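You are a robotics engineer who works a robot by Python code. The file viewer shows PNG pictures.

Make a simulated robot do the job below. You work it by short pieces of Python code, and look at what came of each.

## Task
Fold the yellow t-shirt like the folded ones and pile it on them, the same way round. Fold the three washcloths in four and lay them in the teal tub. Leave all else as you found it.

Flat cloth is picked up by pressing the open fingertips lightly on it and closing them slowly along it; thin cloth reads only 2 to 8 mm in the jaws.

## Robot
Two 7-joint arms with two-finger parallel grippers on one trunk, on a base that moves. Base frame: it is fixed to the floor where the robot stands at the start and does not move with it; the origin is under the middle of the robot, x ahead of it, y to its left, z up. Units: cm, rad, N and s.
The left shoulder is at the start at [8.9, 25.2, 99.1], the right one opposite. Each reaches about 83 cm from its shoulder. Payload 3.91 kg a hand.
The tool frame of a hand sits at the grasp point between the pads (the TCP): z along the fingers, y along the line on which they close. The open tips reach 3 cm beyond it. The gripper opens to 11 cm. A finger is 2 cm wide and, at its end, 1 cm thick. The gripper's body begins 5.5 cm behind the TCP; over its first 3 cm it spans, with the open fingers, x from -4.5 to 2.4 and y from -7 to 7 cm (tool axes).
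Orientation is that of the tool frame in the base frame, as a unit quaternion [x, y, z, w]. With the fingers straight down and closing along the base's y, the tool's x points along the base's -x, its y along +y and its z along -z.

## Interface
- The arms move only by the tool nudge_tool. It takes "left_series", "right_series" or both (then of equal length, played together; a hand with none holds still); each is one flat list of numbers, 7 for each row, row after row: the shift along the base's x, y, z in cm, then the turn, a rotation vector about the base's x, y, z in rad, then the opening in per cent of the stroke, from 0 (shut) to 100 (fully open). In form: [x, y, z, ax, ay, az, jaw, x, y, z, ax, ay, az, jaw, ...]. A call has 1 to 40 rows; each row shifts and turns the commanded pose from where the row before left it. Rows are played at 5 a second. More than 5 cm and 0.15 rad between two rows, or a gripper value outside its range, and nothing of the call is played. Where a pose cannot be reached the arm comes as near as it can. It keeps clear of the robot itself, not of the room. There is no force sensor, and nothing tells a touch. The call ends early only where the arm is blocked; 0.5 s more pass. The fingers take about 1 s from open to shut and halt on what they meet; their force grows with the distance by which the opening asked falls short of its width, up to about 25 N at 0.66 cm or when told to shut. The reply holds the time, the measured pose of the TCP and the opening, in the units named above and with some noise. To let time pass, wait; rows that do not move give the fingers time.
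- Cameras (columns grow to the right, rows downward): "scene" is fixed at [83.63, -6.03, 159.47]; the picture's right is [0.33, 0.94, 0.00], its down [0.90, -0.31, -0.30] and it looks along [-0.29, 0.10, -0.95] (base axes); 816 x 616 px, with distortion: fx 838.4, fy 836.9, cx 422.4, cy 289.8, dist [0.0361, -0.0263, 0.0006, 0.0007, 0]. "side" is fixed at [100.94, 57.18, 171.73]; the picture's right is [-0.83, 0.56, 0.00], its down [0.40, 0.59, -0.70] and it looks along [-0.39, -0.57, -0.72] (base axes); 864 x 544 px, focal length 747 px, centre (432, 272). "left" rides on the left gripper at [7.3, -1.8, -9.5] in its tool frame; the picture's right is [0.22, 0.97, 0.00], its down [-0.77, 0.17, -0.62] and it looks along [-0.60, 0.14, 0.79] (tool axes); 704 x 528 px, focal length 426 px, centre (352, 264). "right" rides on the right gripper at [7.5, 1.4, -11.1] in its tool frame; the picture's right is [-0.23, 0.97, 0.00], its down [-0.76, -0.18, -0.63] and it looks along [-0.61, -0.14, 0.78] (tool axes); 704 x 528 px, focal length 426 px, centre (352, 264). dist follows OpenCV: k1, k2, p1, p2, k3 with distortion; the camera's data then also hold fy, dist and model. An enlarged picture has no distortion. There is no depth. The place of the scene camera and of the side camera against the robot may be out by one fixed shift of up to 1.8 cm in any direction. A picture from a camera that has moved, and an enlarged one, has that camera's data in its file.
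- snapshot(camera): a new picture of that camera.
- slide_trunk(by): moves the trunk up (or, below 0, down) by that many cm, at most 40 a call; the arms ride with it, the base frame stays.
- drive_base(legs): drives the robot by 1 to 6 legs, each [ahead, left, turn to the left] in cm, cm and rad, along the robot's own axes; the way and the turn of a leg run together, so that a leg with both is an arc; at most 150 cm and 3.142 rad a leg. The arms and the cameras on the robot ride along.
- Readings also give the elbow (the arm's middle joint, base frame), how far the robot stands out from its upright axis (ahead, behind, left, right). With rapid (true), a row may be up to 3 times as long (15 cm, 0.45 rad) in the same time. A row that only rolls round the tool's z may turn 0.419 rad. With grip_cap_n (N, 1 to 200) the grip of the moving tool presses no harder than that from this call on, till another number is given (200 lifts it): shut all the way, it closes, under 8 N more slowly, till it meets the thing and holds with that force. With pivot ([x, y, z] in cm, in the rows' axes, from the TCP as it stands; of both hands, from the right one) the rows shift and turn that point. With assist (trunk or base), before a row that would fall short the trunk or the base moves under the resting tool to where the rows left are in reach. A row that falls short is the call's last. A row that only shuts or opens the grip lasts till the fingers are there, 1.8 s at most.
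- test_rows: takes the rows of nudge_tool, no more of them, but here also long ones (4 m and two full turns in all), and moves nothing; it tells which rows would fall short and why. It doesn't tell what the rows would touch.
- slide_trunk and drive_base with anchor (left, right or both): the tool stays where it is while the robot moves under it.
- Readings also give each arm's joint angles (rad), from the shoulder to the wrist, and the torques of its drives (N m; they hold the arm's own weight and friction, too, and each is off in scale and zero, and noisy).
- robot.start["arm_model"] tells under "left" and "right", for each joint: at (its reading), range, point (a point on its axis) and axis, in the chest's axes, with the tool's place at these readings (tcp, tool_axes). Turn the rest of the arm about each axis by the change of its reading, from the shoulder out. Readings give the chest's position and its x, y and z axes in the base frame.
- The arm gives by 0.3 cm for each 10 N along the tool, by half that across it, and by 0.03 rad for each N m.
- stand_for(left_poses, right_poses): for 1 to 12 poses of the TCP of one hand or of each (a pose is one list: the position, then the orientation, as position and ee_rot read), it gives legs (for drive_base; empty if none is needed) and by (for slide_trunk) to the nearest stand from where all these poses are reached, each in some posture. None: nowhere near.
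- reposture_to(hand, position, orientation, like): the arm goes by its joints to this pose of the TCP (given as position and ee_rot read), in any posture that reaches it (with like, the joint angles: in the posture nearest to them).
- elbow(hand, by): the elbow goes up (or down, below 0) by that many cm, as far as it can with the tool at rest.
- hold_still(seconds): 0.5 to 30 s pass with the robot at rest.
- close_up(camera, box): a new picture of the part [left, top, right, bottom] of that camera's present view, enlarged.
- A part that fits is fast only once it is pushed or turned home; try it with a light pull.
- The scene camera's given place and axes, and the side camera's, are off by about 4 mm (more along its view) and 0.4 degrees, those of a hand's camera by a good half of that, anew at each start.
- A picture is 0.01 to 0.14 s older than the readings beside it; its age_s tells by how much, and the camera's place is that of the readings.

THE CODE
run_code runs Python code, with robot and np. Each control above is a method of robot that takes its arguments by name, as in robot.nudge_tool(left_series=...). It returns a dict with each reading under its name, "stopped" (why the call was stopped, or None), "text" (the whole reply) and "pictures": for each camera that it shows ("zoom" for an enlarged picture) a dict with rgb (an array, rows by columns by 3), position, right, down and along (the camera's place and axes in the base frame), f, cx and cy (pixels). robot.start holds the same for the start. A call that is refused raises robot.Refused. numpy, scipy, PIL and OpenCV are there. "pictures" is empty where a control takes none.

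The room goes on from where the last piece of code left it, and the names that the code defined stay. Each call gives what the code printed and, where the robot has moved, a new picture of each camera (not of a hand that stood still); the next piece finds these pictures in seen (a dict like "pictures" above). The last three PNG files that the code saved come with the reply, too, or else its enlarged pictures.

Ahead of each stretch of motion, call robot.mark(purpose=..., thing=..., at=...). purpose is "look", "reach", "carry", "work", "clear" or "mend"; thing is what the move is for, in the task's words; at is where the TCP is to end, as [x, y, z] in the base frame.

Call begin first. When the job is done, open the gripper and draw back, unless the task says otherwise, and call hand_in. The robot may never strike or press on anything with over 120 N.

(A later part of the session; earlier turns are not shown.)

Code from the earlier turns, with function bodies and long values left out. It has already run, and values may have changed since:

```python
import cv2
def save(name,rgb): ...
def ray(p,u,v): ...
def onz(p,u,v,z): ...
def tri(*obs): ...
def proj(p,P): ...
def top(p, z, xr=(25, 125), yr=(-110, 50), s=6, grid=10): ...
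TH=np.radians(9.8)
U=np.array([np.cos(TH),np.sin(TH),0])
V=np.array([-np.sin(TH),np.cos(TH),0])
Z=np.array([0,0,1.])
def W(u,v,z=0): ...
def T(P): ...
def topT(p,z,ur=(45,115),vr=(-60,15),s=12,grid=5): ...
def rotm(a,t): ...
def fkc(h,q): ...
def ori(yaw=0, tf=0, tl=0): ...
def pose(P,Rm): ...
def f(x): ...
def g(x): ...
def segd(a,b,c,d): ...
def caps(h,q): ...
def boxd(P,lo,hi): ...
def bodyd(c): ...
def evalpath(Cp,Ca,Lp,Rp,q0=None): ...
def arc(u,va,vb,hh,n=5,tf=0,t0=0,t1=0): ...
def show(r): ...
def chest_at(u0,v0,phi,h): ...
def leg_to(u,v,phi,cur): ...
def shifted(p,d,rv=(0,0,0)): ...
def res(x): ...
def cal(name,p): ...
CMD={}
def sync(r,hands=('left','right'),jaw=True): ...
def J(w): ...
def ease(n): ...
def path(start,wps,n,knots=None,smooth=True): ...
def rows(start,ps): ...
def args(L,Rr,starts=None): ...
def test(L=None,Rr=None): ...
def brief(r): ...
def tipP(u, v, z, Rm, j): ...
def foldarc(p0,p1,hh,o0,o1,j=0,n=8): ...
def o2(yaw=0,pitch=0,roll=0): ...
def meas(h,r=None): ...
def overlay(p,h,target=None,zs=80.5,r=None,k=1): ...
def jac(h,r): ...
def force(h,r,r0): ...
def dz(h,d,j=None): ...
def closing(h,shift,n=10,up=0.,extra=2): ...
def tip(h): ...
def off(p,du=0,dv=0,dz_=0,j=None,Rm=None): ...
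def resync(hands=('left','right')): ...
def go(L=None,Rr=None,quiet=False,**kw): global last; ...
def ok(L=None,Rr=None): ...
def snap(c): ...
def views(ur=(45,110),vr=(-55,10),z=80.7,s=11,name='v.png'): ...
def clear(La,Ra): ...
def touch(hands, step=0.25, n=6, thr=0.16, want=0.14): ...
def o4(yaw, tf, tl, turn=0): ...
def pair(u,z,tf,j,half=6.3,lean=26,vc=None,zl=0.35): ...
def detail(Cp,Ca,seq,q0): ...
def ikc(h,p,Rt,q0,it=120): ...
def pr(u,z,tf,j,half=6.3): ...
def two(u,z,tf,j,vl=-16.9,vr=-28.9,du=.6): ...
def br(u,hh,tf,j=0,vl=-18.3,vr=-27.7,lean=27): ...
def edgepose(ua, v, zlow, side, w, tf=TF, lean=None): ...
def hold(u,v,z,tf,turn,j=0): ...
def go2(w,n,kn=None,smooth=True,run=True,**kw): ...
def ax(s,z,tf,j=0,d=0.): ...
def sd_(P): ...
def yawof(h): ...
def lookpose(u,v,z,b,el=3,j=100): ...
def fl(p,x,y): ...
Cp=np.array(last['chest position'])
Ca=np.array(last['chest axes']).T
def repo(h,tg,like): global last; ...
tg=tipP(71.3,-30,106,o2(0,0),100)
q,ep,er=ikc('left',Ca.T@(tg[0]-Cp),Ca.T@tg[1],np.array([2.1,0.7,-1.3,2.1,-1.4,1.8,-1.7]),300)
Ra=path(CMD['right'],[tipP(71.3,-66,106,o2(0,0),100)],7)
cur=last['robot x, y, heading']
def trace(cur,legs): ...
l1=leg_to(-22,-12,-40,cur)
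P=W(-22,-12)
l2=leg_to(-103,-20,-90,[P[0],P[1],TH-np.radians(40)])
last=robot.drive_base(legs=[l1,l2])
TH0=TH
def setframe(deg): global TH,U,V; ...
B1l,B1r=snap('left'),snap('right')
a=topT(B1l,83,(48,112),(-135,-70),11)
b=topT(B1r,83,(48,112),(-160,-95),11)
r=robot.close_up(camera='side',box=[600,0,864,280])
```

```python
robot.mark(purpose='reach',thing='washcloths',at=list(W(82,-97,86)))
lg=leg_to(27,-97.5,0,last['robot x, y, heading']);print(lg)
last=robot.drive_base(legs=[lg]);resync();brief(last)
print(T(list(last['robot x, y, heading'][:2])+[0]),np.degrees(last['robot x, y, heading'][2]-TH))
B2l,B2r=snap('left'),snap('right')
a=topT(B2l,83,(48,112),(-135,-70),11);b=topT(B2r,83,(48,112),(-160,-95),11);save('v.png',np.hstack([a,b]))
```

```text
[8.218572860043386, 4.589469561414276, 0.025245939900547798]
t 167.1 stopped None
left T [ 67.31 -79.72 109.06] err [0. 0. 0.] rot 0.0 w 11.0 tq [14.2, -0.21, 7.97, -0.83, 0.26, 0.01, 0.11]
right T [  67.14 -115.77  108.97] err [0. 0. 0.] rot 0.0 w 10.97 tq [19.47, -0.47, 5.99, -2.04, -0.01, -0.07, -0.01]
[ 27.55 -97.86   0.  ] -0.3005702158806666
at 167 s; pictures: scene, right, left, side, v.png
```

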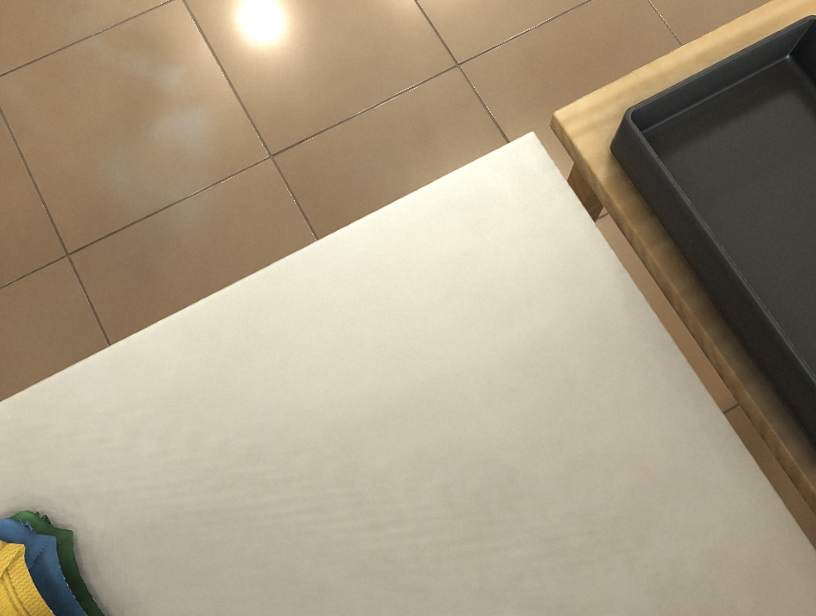

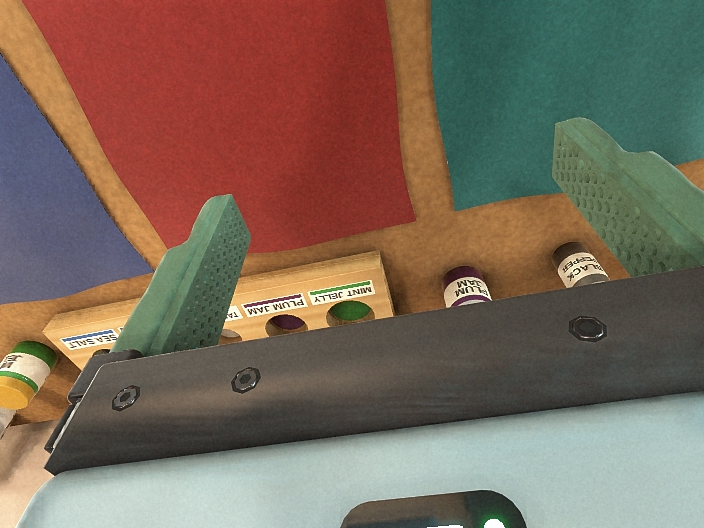

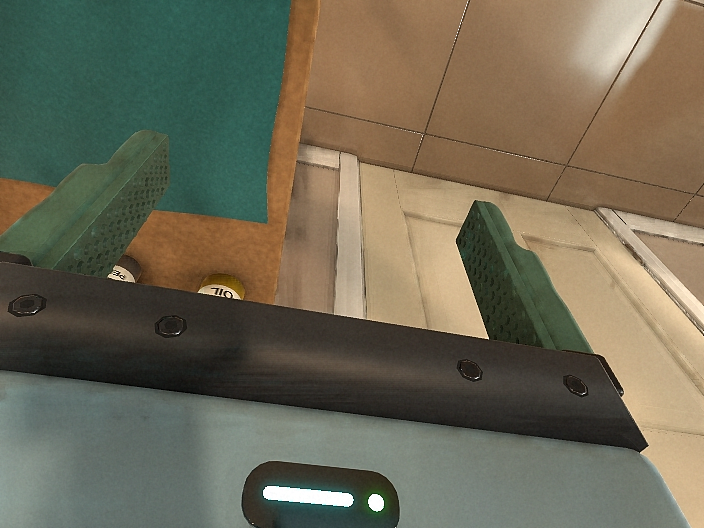

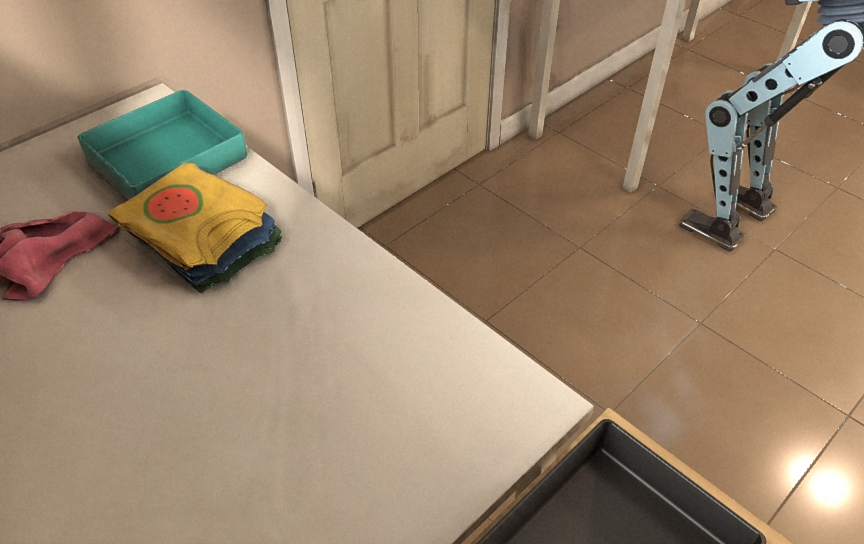

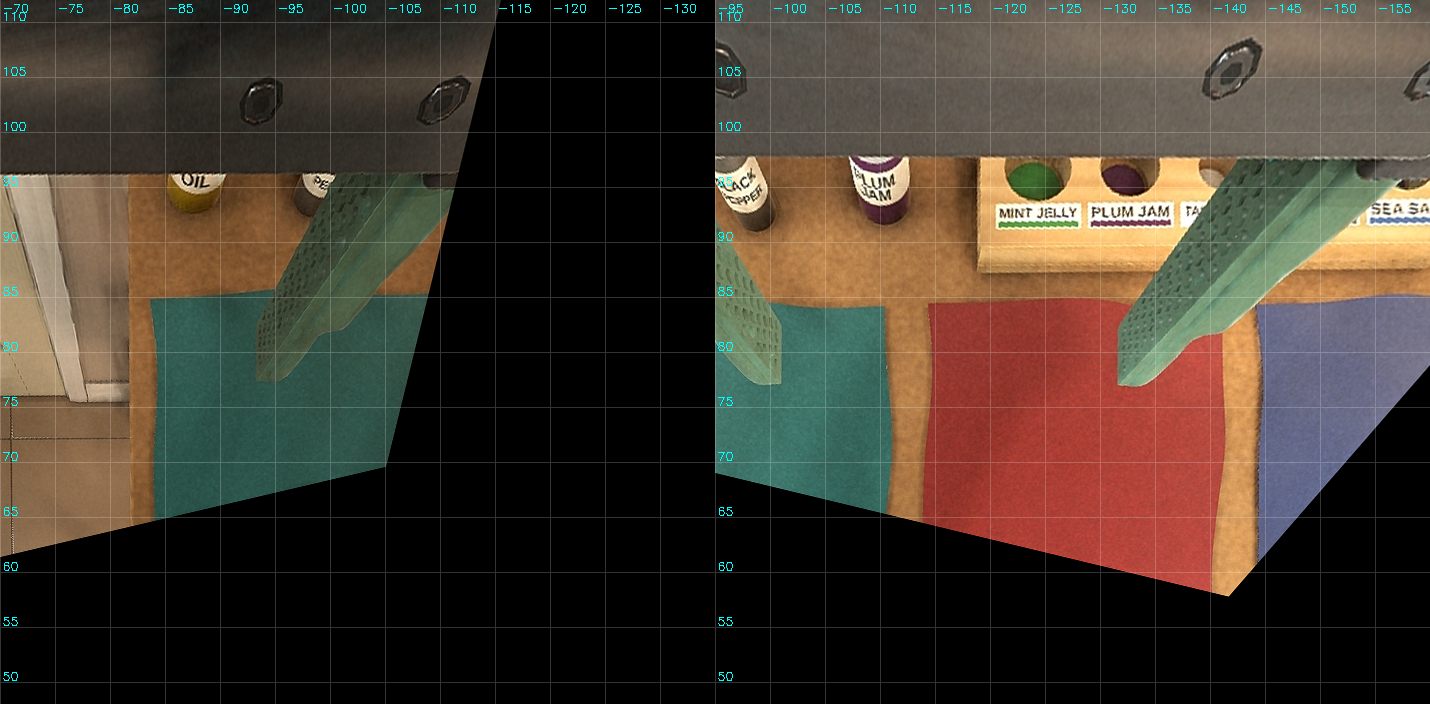

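```python
for ob in[[(B1r,481,271),(B2r,415,220)],[(B1r,517,262),(B2r,454,210)],[(B1l,313,288),(B2l,267,223)]]:
    x_,e=tri(*ob);print(T(x_),e)
VM=-97.2
oF=o2(0,12);oN=o2(0,0)
gL=tipP(82.4,VM,86.0,oF,J(4.2));gR=tipP(60.6,VM,86.0,oN,J(4.2))
La=path(CMD['left'],[tipP(79,-92,97,o2(0,10),J(6)),tipP(82.2,VM,90,oF,J(4.4)),gL],16,[0,.5,.8,1])
Ra=path(CMD['right'],[tipP(62,-106,97,oN,J(6)),tipP(60.6,VM-.5,90,oN,J(4.4)),gR],16,[0,.5,.8,1])
print(clear(La,Ra))
fut=[(97,VM+8),(96,VM+8),(84,VM-8)]
print(ok(La+[tipP(82.4,v,z,oF,0) for z,v in fut],Ra+[tipP(60.6,v,z,oN,0) for z,v in fut]))
```

```text
[  84.4  -114.4    82.93] [0.03, 0.03]
[  84.25 -110.36   82.76] [0.01, 0.01]
[ 84.96 -83.62  82.79] [0.01, 0.01]
(0.0, 3.3, 8.8, 1.45, 1.86)
True
at 167 s; pictures: scene, side
```

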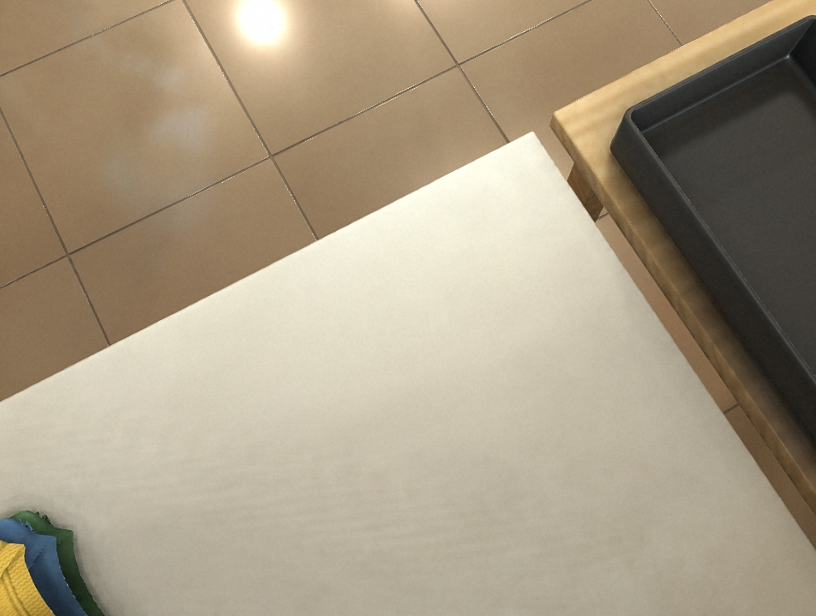

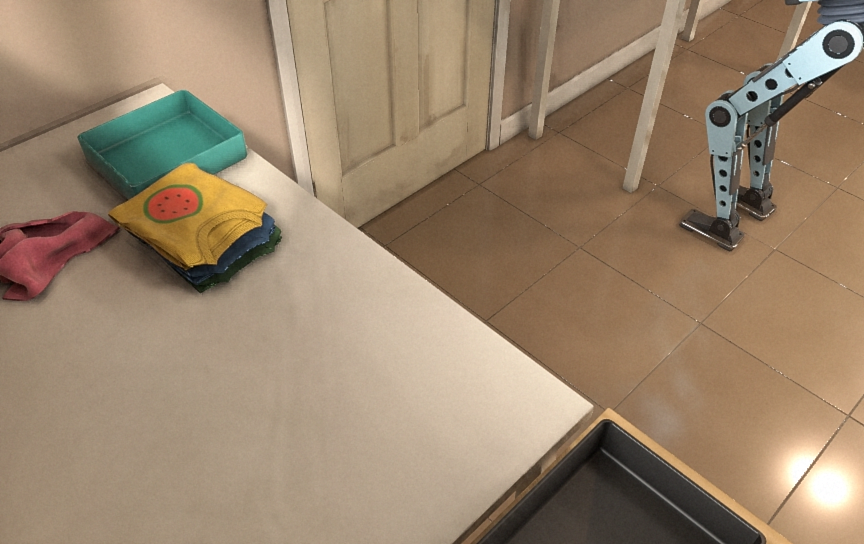

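```python
gL=tipP(82.8,VM,85.2,oF,J(4.2));gR=tipP(60.5,VM,85.2,oN,J(4.2))
La=path(CMD['left'],[tipP(79,-92,97,o2(0,10),J(6)),tipP(82.4,VM,90,oF,J(4.4)),gL],16,[0,.5,.8,1])
Ra=path(CMD['right'],[tipP(62,-106,97,oN,J(6)),tipP(60.5,VM-.5,90,oN,J(4.4)),gR],16,[0,.5,.8,1])
if ok(La,Ra):
    robot.mark(purpose='reach',thing='teal washcloth',at=list(gL[0]))
    go(La,Ra)
    Hl,Hr=snap('left'),snap('right')
    a=topT(Hl,82.8,(52,92),(-117,-77),16);b=topT(Hr,82.8,(52,92),(-117,-77),16);save('v.png',np.hstack([a,b]))
```

```text
t 170.8 stopped None
left T [ 82.26 -97.2   88.13] err [ 0.08  0.   -0.  ] rot 0.002 w 4.19 tq [18.17, -0.77, 8.88, 0.9, 0.09, -0.14, 0.04]
right T [ 60.52 -97.13  88.17] err [ 0.02  0.07 -0.03] rot 0.005 w 4.22 tq [21.18, 0.16, 6.45, 0.73, 0.06, -0.01, 0.01]
at 171 s; pictures: scene, right, left, side, v.png
```

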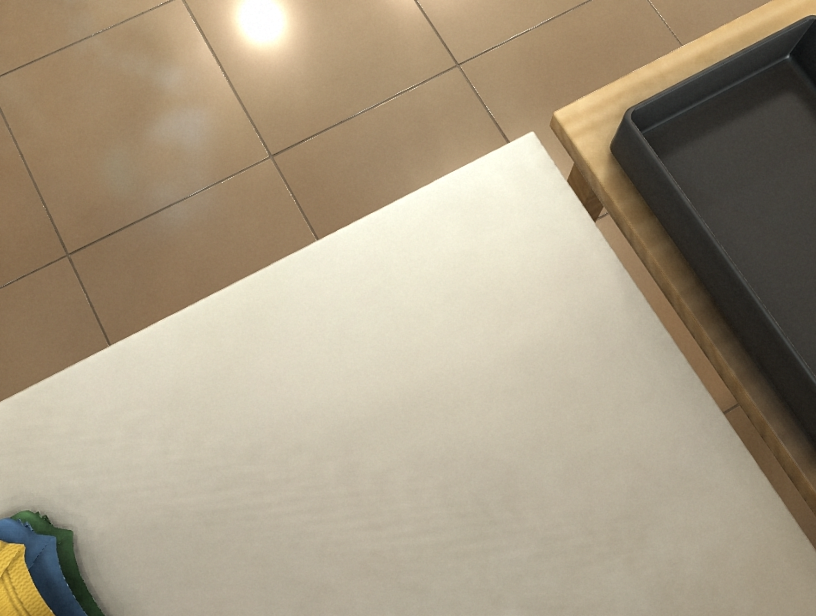

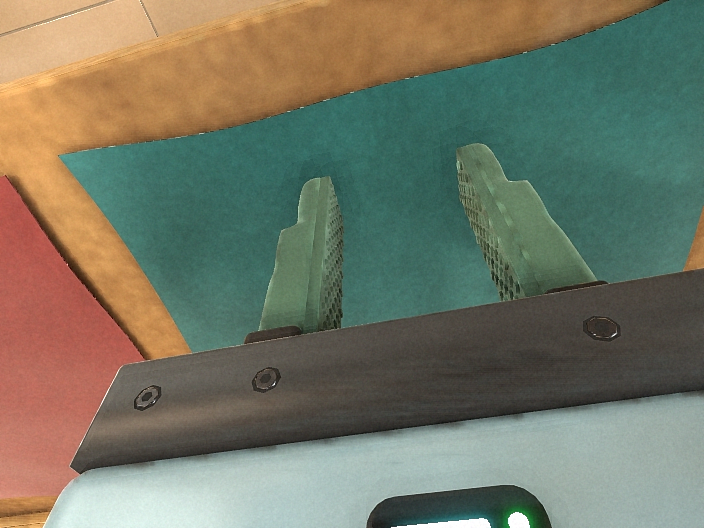

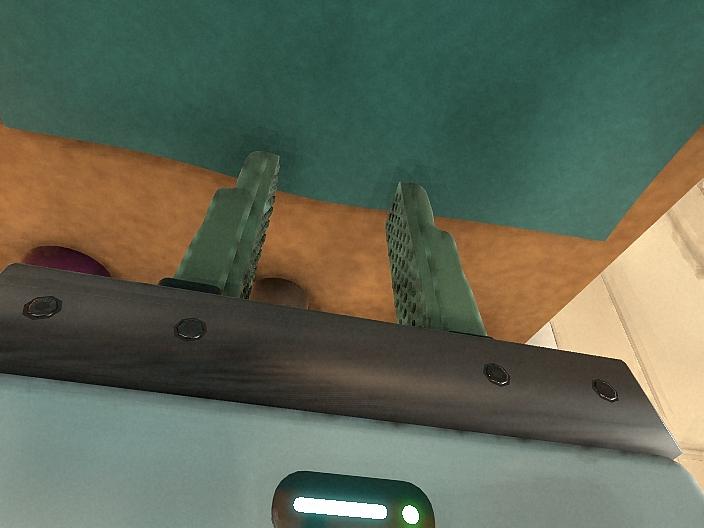

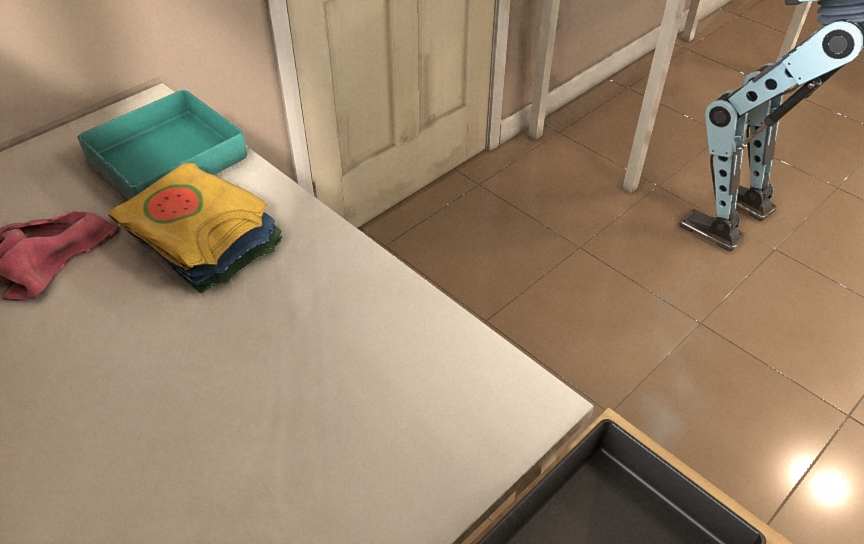

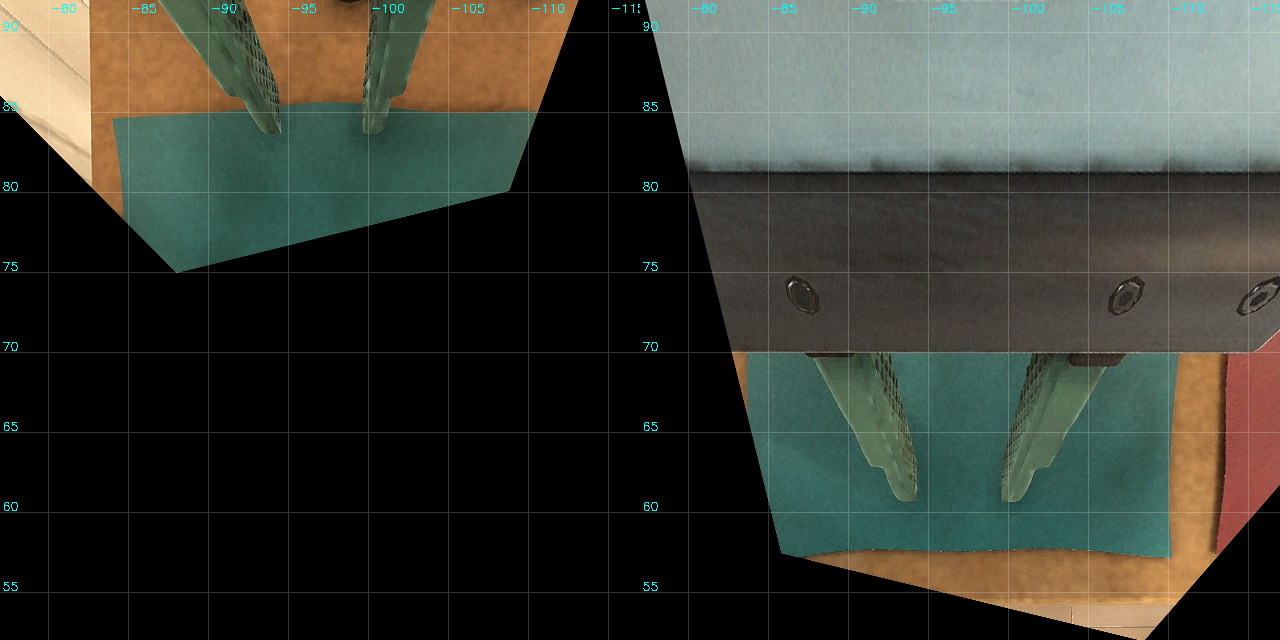

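```python
gL=tipP(82.9,-97.3,83.5,oF,J(4.2));gR=tipP(60.2,-97.0,83.1,oN,J(4.2))
go(path(CMD['left'],[gL],4),path(CMD['right'],[gR],4));rf=last
up=touch(('left','right'),n=7);print(up)
if len(up)==2:
    robot.mark(purpose='work',thing='teal washcloth',at=list(CMD['left'][0]))
    go(closing('left',U*0,up=up['left']),closing('right',U*0,up=up['right']))
    print(tip('left'),tip('right'))
```

```text
t 171.9 stopped None
left T [ 82.33 -97.23  86.39] err [ 0.06  0.07 -0.04] rot 0.001 w 4.19 tq [18.66, -0.62, 8.66, 1.54, 0.05, -0.11, 0.11]
right T [ 60.34 -96.95  86.07] err [ 0.14  0.05 -0.03] rot 0.005 w 4.22 tq [20.75, -0.55, 6.25, 0.81, -0.02, -0.04, -0.02]
left tipz 83.25 lag -0.01 F 2.1
right tipz 82.85 lag -0.01 F 1.4
left tipz 83.0 lag -0.01 F 1.4
right tipz 82.6 lag 0.0 F 1.9
left tipz 82.75 lag -0.0 F 1.4
right tipz 82.35 lag 0.0 F 1.3
left tipz 82.5 lag -0.01 F 0.7
right tipz 82.1 lag 0.01 F 0.5
left tipz 82.25 lag 0.21 F 3.0
right tipz 81.85 lag -0.01 F 0.0
right tipz 81.6 lag 0.2 F 6.1
{'left': 0.03555719779858349, 'right': 0.03000000000000283}
t 180.0 stopped None
left T [ 82.36 -97.15  85.37] err [0.08 0.15 0.15] rot 0.003 w 0.0 tq [16.54, -1.13, 7.83, 1.77, 0.36, -0.5, 0.09]
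right T [ 60.2  -96.9   84.79] err [0.   0.1  0.16] rot 0.003 w 0.0 tq [18.91, 0.53, 4.14, 0.37, -0.07, 0.17, 0.0]
[ 82.9  -97.3   82.29] [ 60.2  -97.    81.63]
at 180 s; pictures: scene, right, left, side
```

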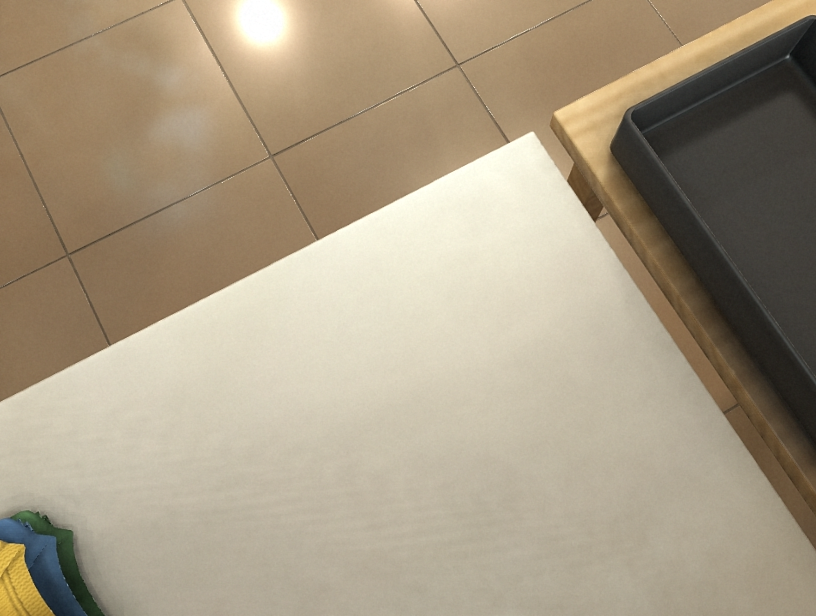

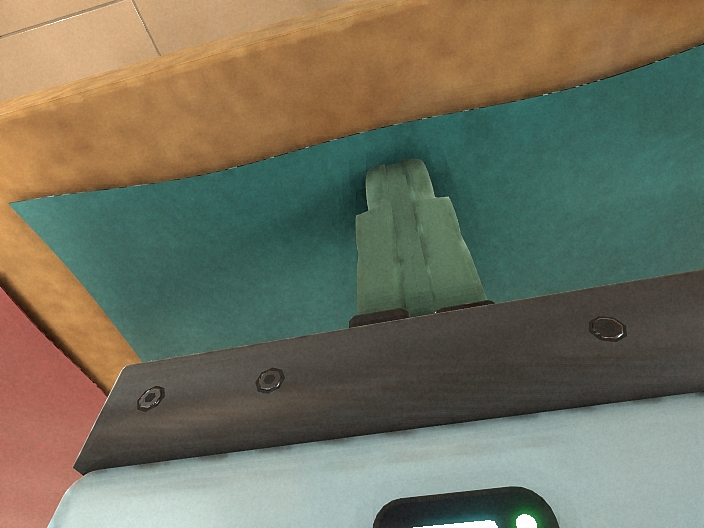

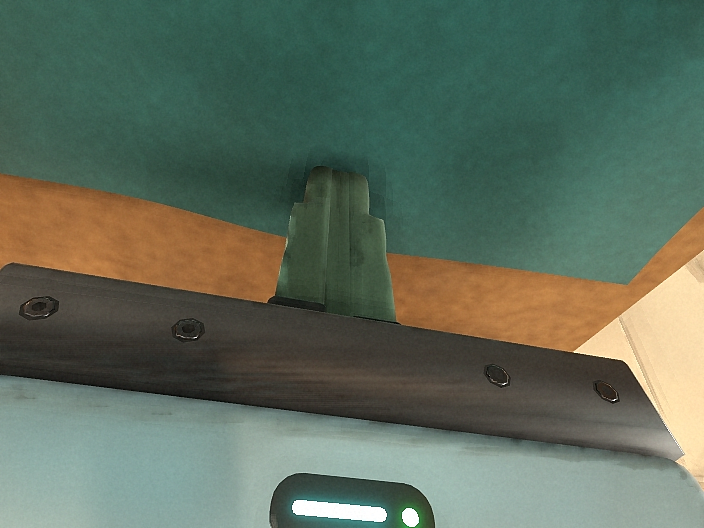

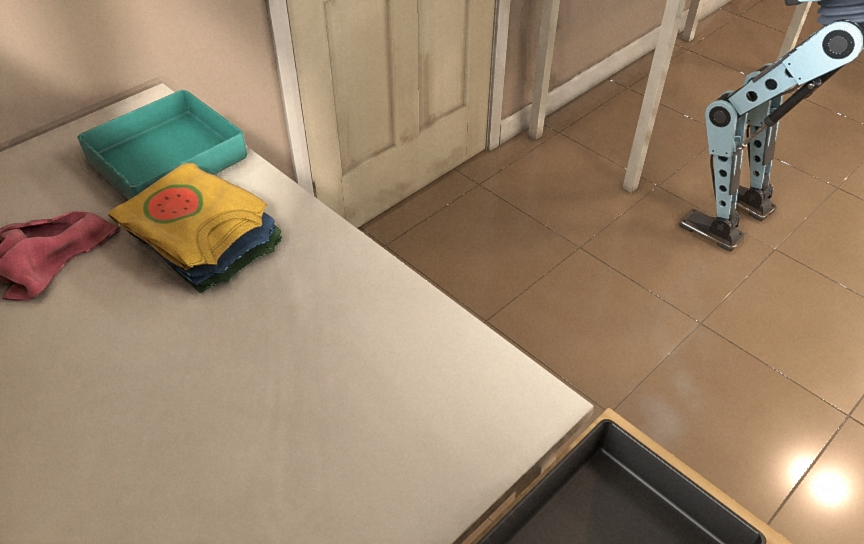

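```python
r=robot.close_up(camera='right',box=[330,110,470,215]);save('c.png',r['pictures']['zoom']['rgb'])
robot.mark(purpose='clear',thing='teal cloth',at=list(W(80,-92,100)))
La=path(CMD['left'],[tipP(82.5,-97,88,oF,J(1)),tipP(79,-92,97,o2(3,14),J(6))],9)
Ra=path(CMD['right'],[tipP(60.4,-97.3,88,oN,J(1)),tipP(64,-107,97,o2(-3,5),J(6))],9)
if ok(La,Ra):go(La,Ra)
```

```text
t 182.2 stopped None
left T [ 78.34 -91.94  99.92] err [0.07 0.1  0.01] rot 0.002 w 6.04 tq [17.63, -0.11, 9.26, -0.26, 0.09, 0.05, 0.04]
right T [  63.83 -106.95  100.03] err [0.09 0.03 0.04] rot 0.002 w 6.01 tq [20.68, -0.13, 5.8, -1.07, -0.13, 0.02, 0.04]
at 182 s; pictures: scene, right, left, side, c.png
```

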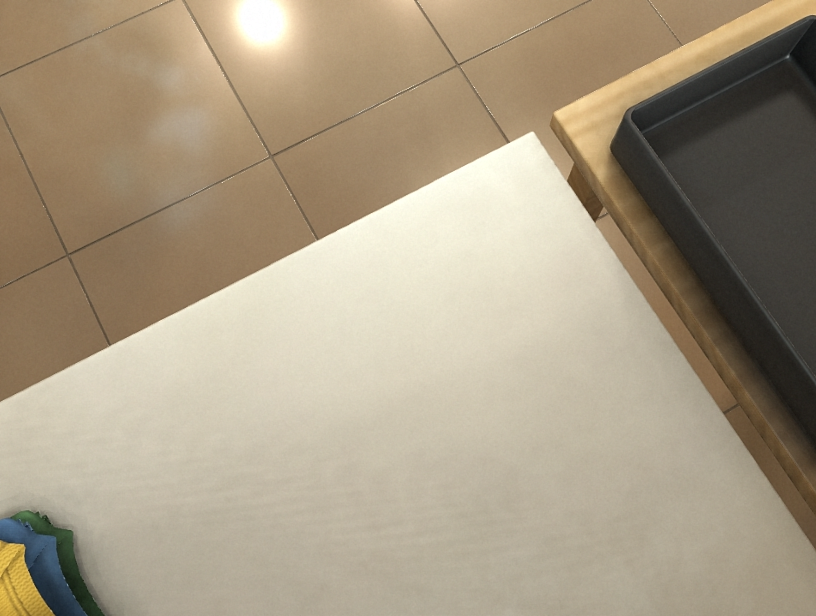

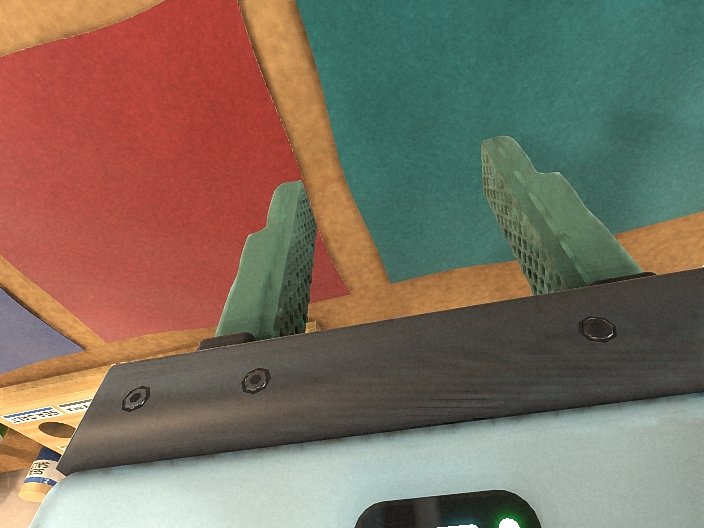

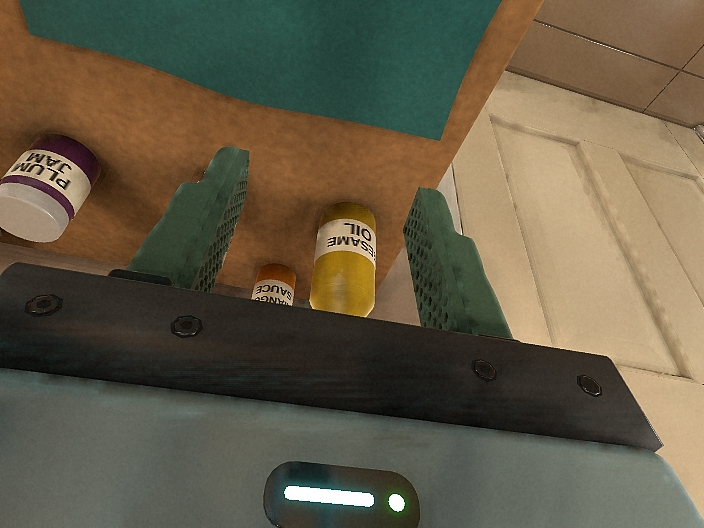

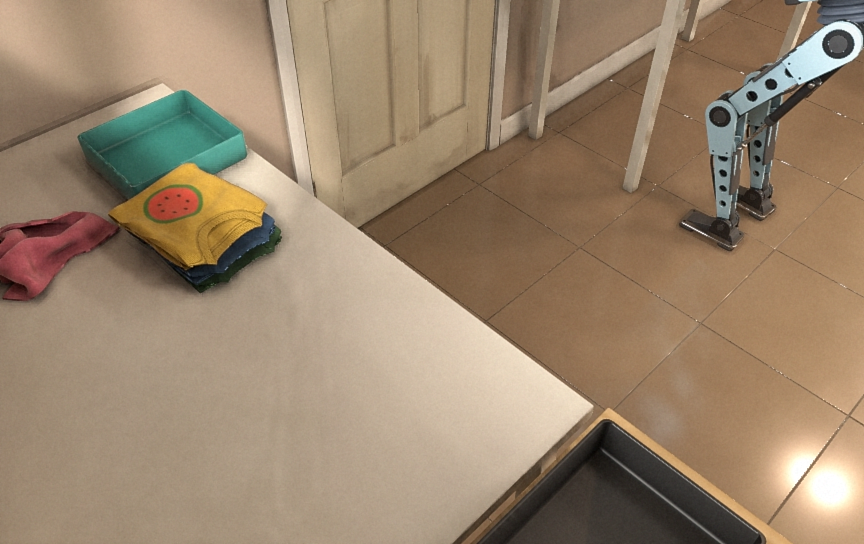

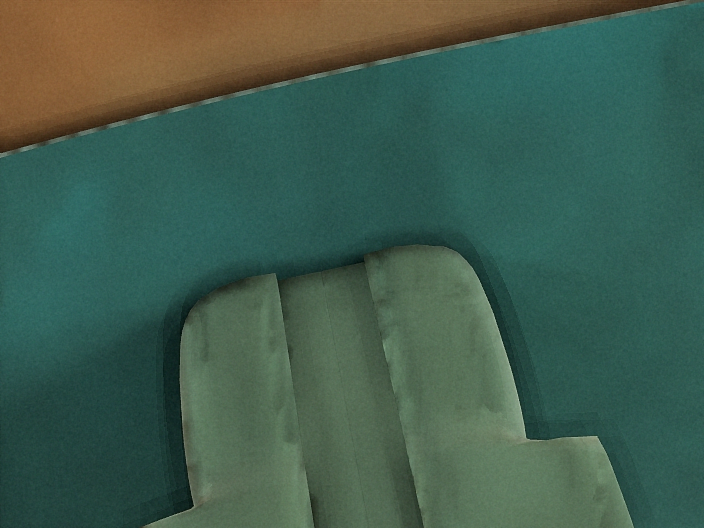

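```python
Ar,Al=seen['right'],seen['left']
def edges(p,z,us,vr):
    out=[]
    for u in us:
        vs=np.arange(vr[0],vr[1],.02);P=u*U+vs[:,None]*V+z*Z
        uv=proj(p,P).astype(np.float32);c=cv2.remap(cv2.GaussianBlur(p['rgb'].astype(np.float32),(0,0),.8),uv[None,:,0],uv[None,:,1],cv2.INTER_LINEAR)[0]
        g=c[:,1]/(c[:,0]+1);
        rr=c[:,2]/(c[:,1]+1)
        it=np.argmax(g>(np.median(g[-40:])+np.median(g[len(g)//2-10:len(g)//2+10]))/2)
        ir=np.argmax(g>(np.median(g[:40])+np.median(g[len(g)//2-10:len(g)//2+10]))/2)
        out.append(round(vs[it]-vs[ir],2))
    return out
for n,p in[('B1',B1r),('B2',B2r),('after',Ar)]:print(n,edges(p,82.3,[76,78,80,82,83.5],(-116.5,-108.5)))
for n,p in[('B1',B1r),('hover',Hr),('after',Ar)]:print(n,edges(p,82.3,[63,64,65,66],(-115.5,-108.3)))
a=topT(B1r,82.3,(55,90),(-125,-95),18);b=topT(Ar,82.3,(55,90),(-125,-95),18);save('v.png',np.hstack([a,b]))
```

```text
B1 [3.88, 4.16, 4.32, 4.28, 4.2]
B2 [3.88, 4.14, 4.32, 4.32, 4.2]
after [0.0, 0.16, 6.2, 4.3, 4.22]
B1 [3.52, 3.52, 3.48, 3.4]
hover [3.4, 3.28, 3.34, 3.28]
after [3.56, 3.5, 3.48, 3.44]
at 182 s; pictures: v.png
```

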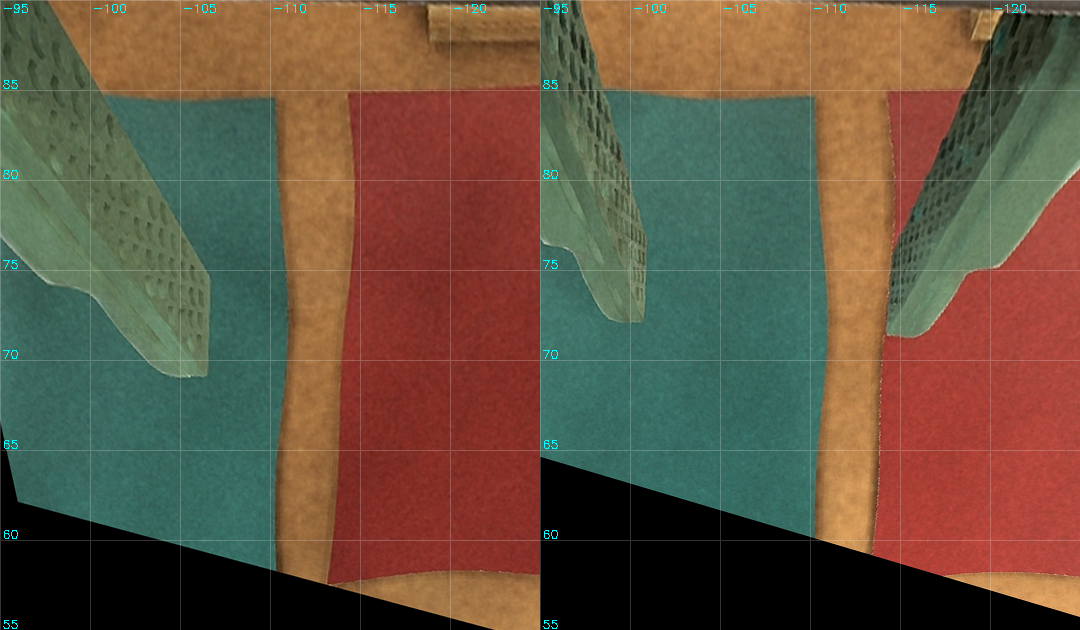

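```python
found=None
for zz in(134,130,126):
    La=path(CMD['left'],[tipP(80,-80,112,o2(15,28),80),tipP(83,-66,zz,o2(22,45),100)],16)
    Ra=path(CMD['right'],[tipP(74,-118,112,o2(-15,25),80),tipP(83,-130,zz,o2(-22,45),100)],16)
    if ok(La,Ra):found=zz;break
print(found)
if found:
    robot.mark(purpose='look',thing='washcloths',at=list(La[-1][0]))
    go(La,Ra);print(last['stands out'])
    setframe(0)
    cur=last['robot x, y, heading']
    lg=leg_to(-100,35,-205,cur);print(lg,trace(cur,[lg]))
    last=robot.drive_base(legs=[lg]);resync();brief(last)
    print(T(list(last['robot x, y, heading'][:2])+[0]),np.degrees(last['robot x, y, heading'][2]-TH))
    S1l,S1r=snap('left'),snap('right')
    save('a.png',np.hstack([S1l['rgb'][::-1,::-1],S1r['rgb'][::-1,::-1]]))
```

```text
134
t 185.9 stopped None
left T [ 81.08 -66.69 136.08] err [ 0.05  0.1  -0.04] rot 0.005 w 10.94 tq [14.17, -3.79, 7.12, -1.68, -0.33, -0.22, 0.12]
right T [  81.1  -129.11  136.14] err [0.06 0.1  0.02] rot 0.003 w 10.91 tq [19.2, -3.19, 4.75, -2.85, -0.72, -0.3, -0.06]
[59.0, 28.0, 54.0, 54.0]
[-37.640318292858865, -64.20340517887662, -2.0018826998929313] [[-109.  -18. -113.]
 [-115.   -4. -136.]
 [-116.   11. -159.]
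 [-110.   24. -182.]
 [-100.   35. -205.]]
t 191.8 stopped None
left T [-161.14   30.84  136.12] err [0. 0. 0.] rot 0.0 w 10.94 tq [13.74, -2.86, 6.98, -1.75, -0.24, -0.36, 0.05]
right T [-133.78   86.93  136.13] err [0. 0. 0.] rot 0.0 w 10.91 tq [19.47, -3.76, 4.79, -2.67, -0.62, -0.25, 0.01]
cut short leg 1
[-99.19  34.83   0.  ] 153.8367462893631
at 192 s; pictures: scene, right, left, side, a.png
```

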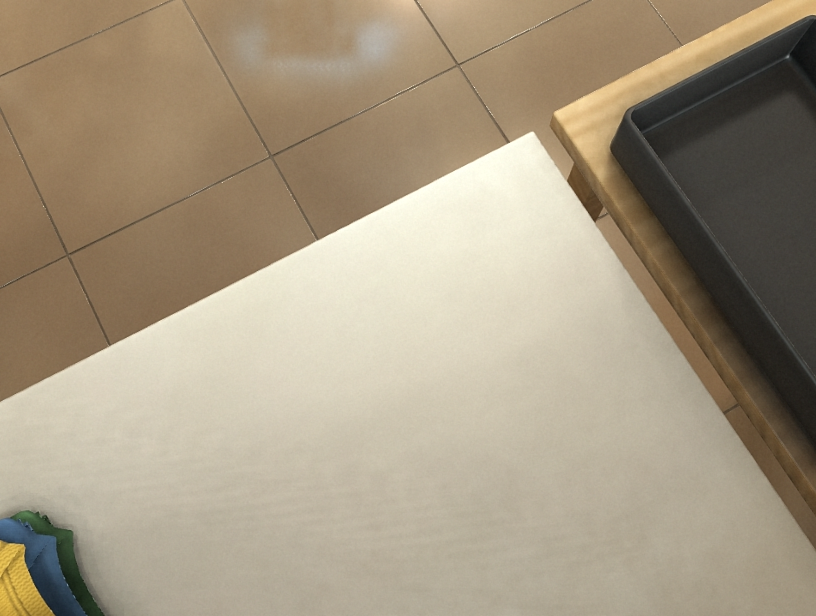

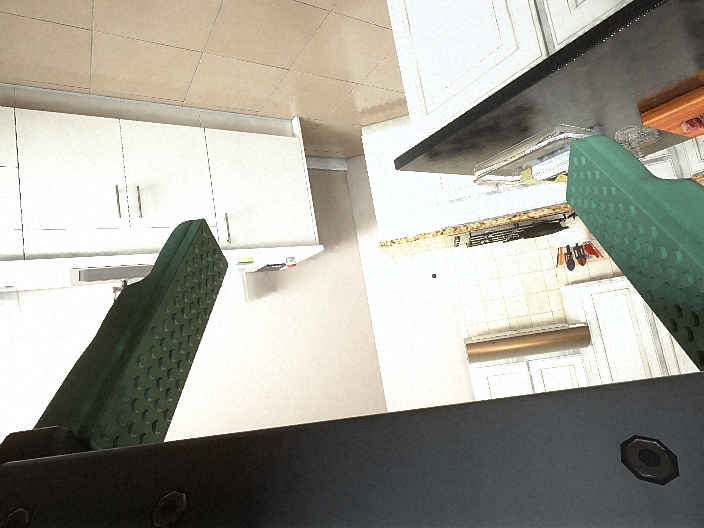

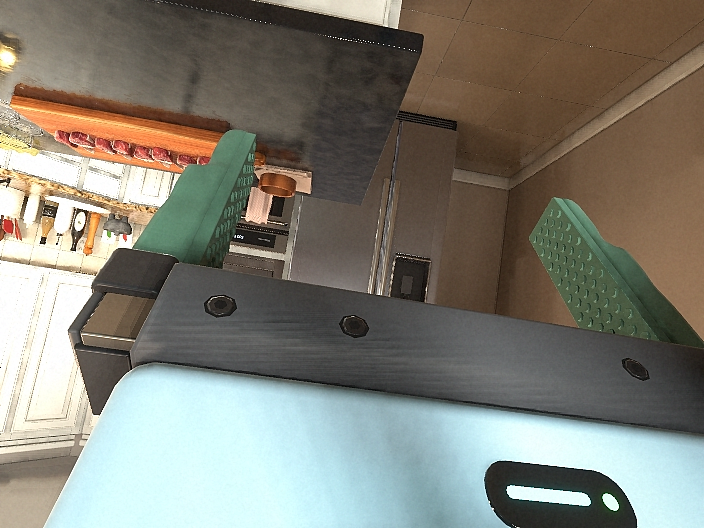

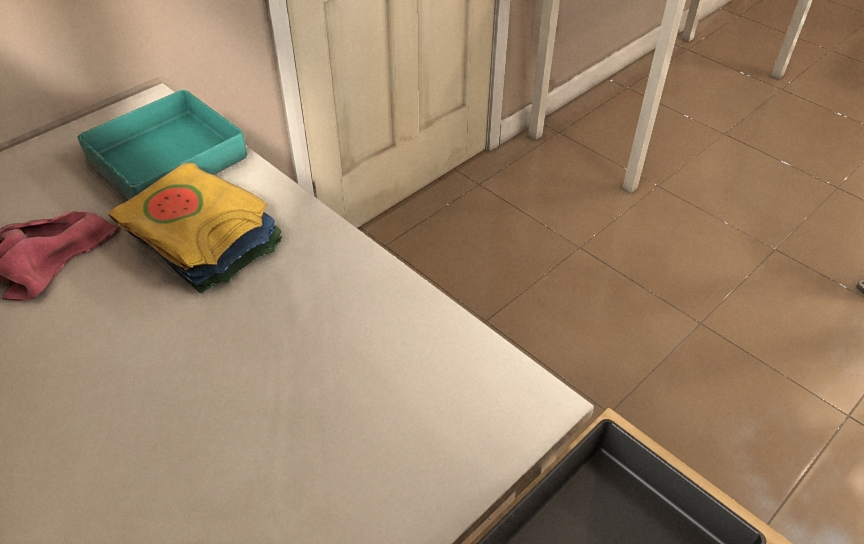

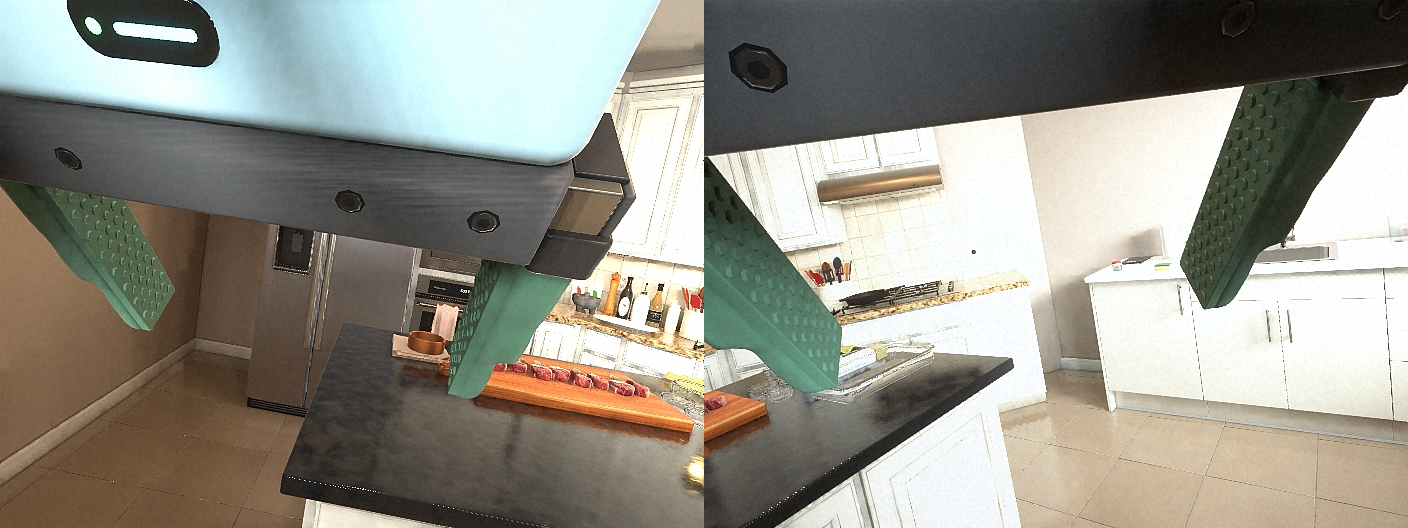

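```python
r=robot.close_up(camera='left',box=[0,60,330,260]);save('b.png',r['pictures']['zoom']['rgb'][::-1,::-1])
r=robot.close_up(camera='right',box=[0,200,340,330]);save('c.png',r['pictures']['zoom']['rgb'][::-1,::-1])
cur=last['robot x, y, heading'];print(cur)
cur=[cur[0],cur[1],(cur[2]+np.pi)%(2*np.pi)-np.pi]
lg=leg_to(-75,25,12,cur);print(lg,trace(cur,[lg]))
robot.mark(purpose='look',thing='washcloths',at=list(W(-25,60,136)))
last=robot.drive_base(legs=[lg]);resync();brief(last)
print(T(list(last['robot x, y, heading'][:2])+[0]),np.degrees(last['robot x, y, heading'][2]-TH))
S2l,S2r=snap('left'),snap('right')
save('a.png',np.hstack([S2l['rgb'][::-1,::-1],S2r['rgb'][::-1,::-1]]))
```

```text
[-103.67, 17.44, 2.856]
[-8.87215041349852, -33.026344807706856, -2.475518223065236] [[-94.  39. 125.]
 [-87.  39.  97.]
 [-81.  37.  69.]
 [-76.  32.  40.]
 [-75.  25.  12.]]
t 198.2 stopped None
left T [-28.47  65.93 136.05] err [0. 0. 0.] rot 0.0 w 10.94 tq [13.58, -3.26, 7.26, -1.75, -0.23, -0.39, 0.07]
right T [-16.02   4.77 136.12] err [0. 0. 0.] rot 0.0 w 10.91 tq [19.59, -3.47, 4.8, -2.78, -0.64, -0.2, 0.04]
cut short leg 1
[-74.93  25.16   0.  ] 11.284846860814293
at 198 s; pictures: scene, right, left, side, b.png, c.png, a.png
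```

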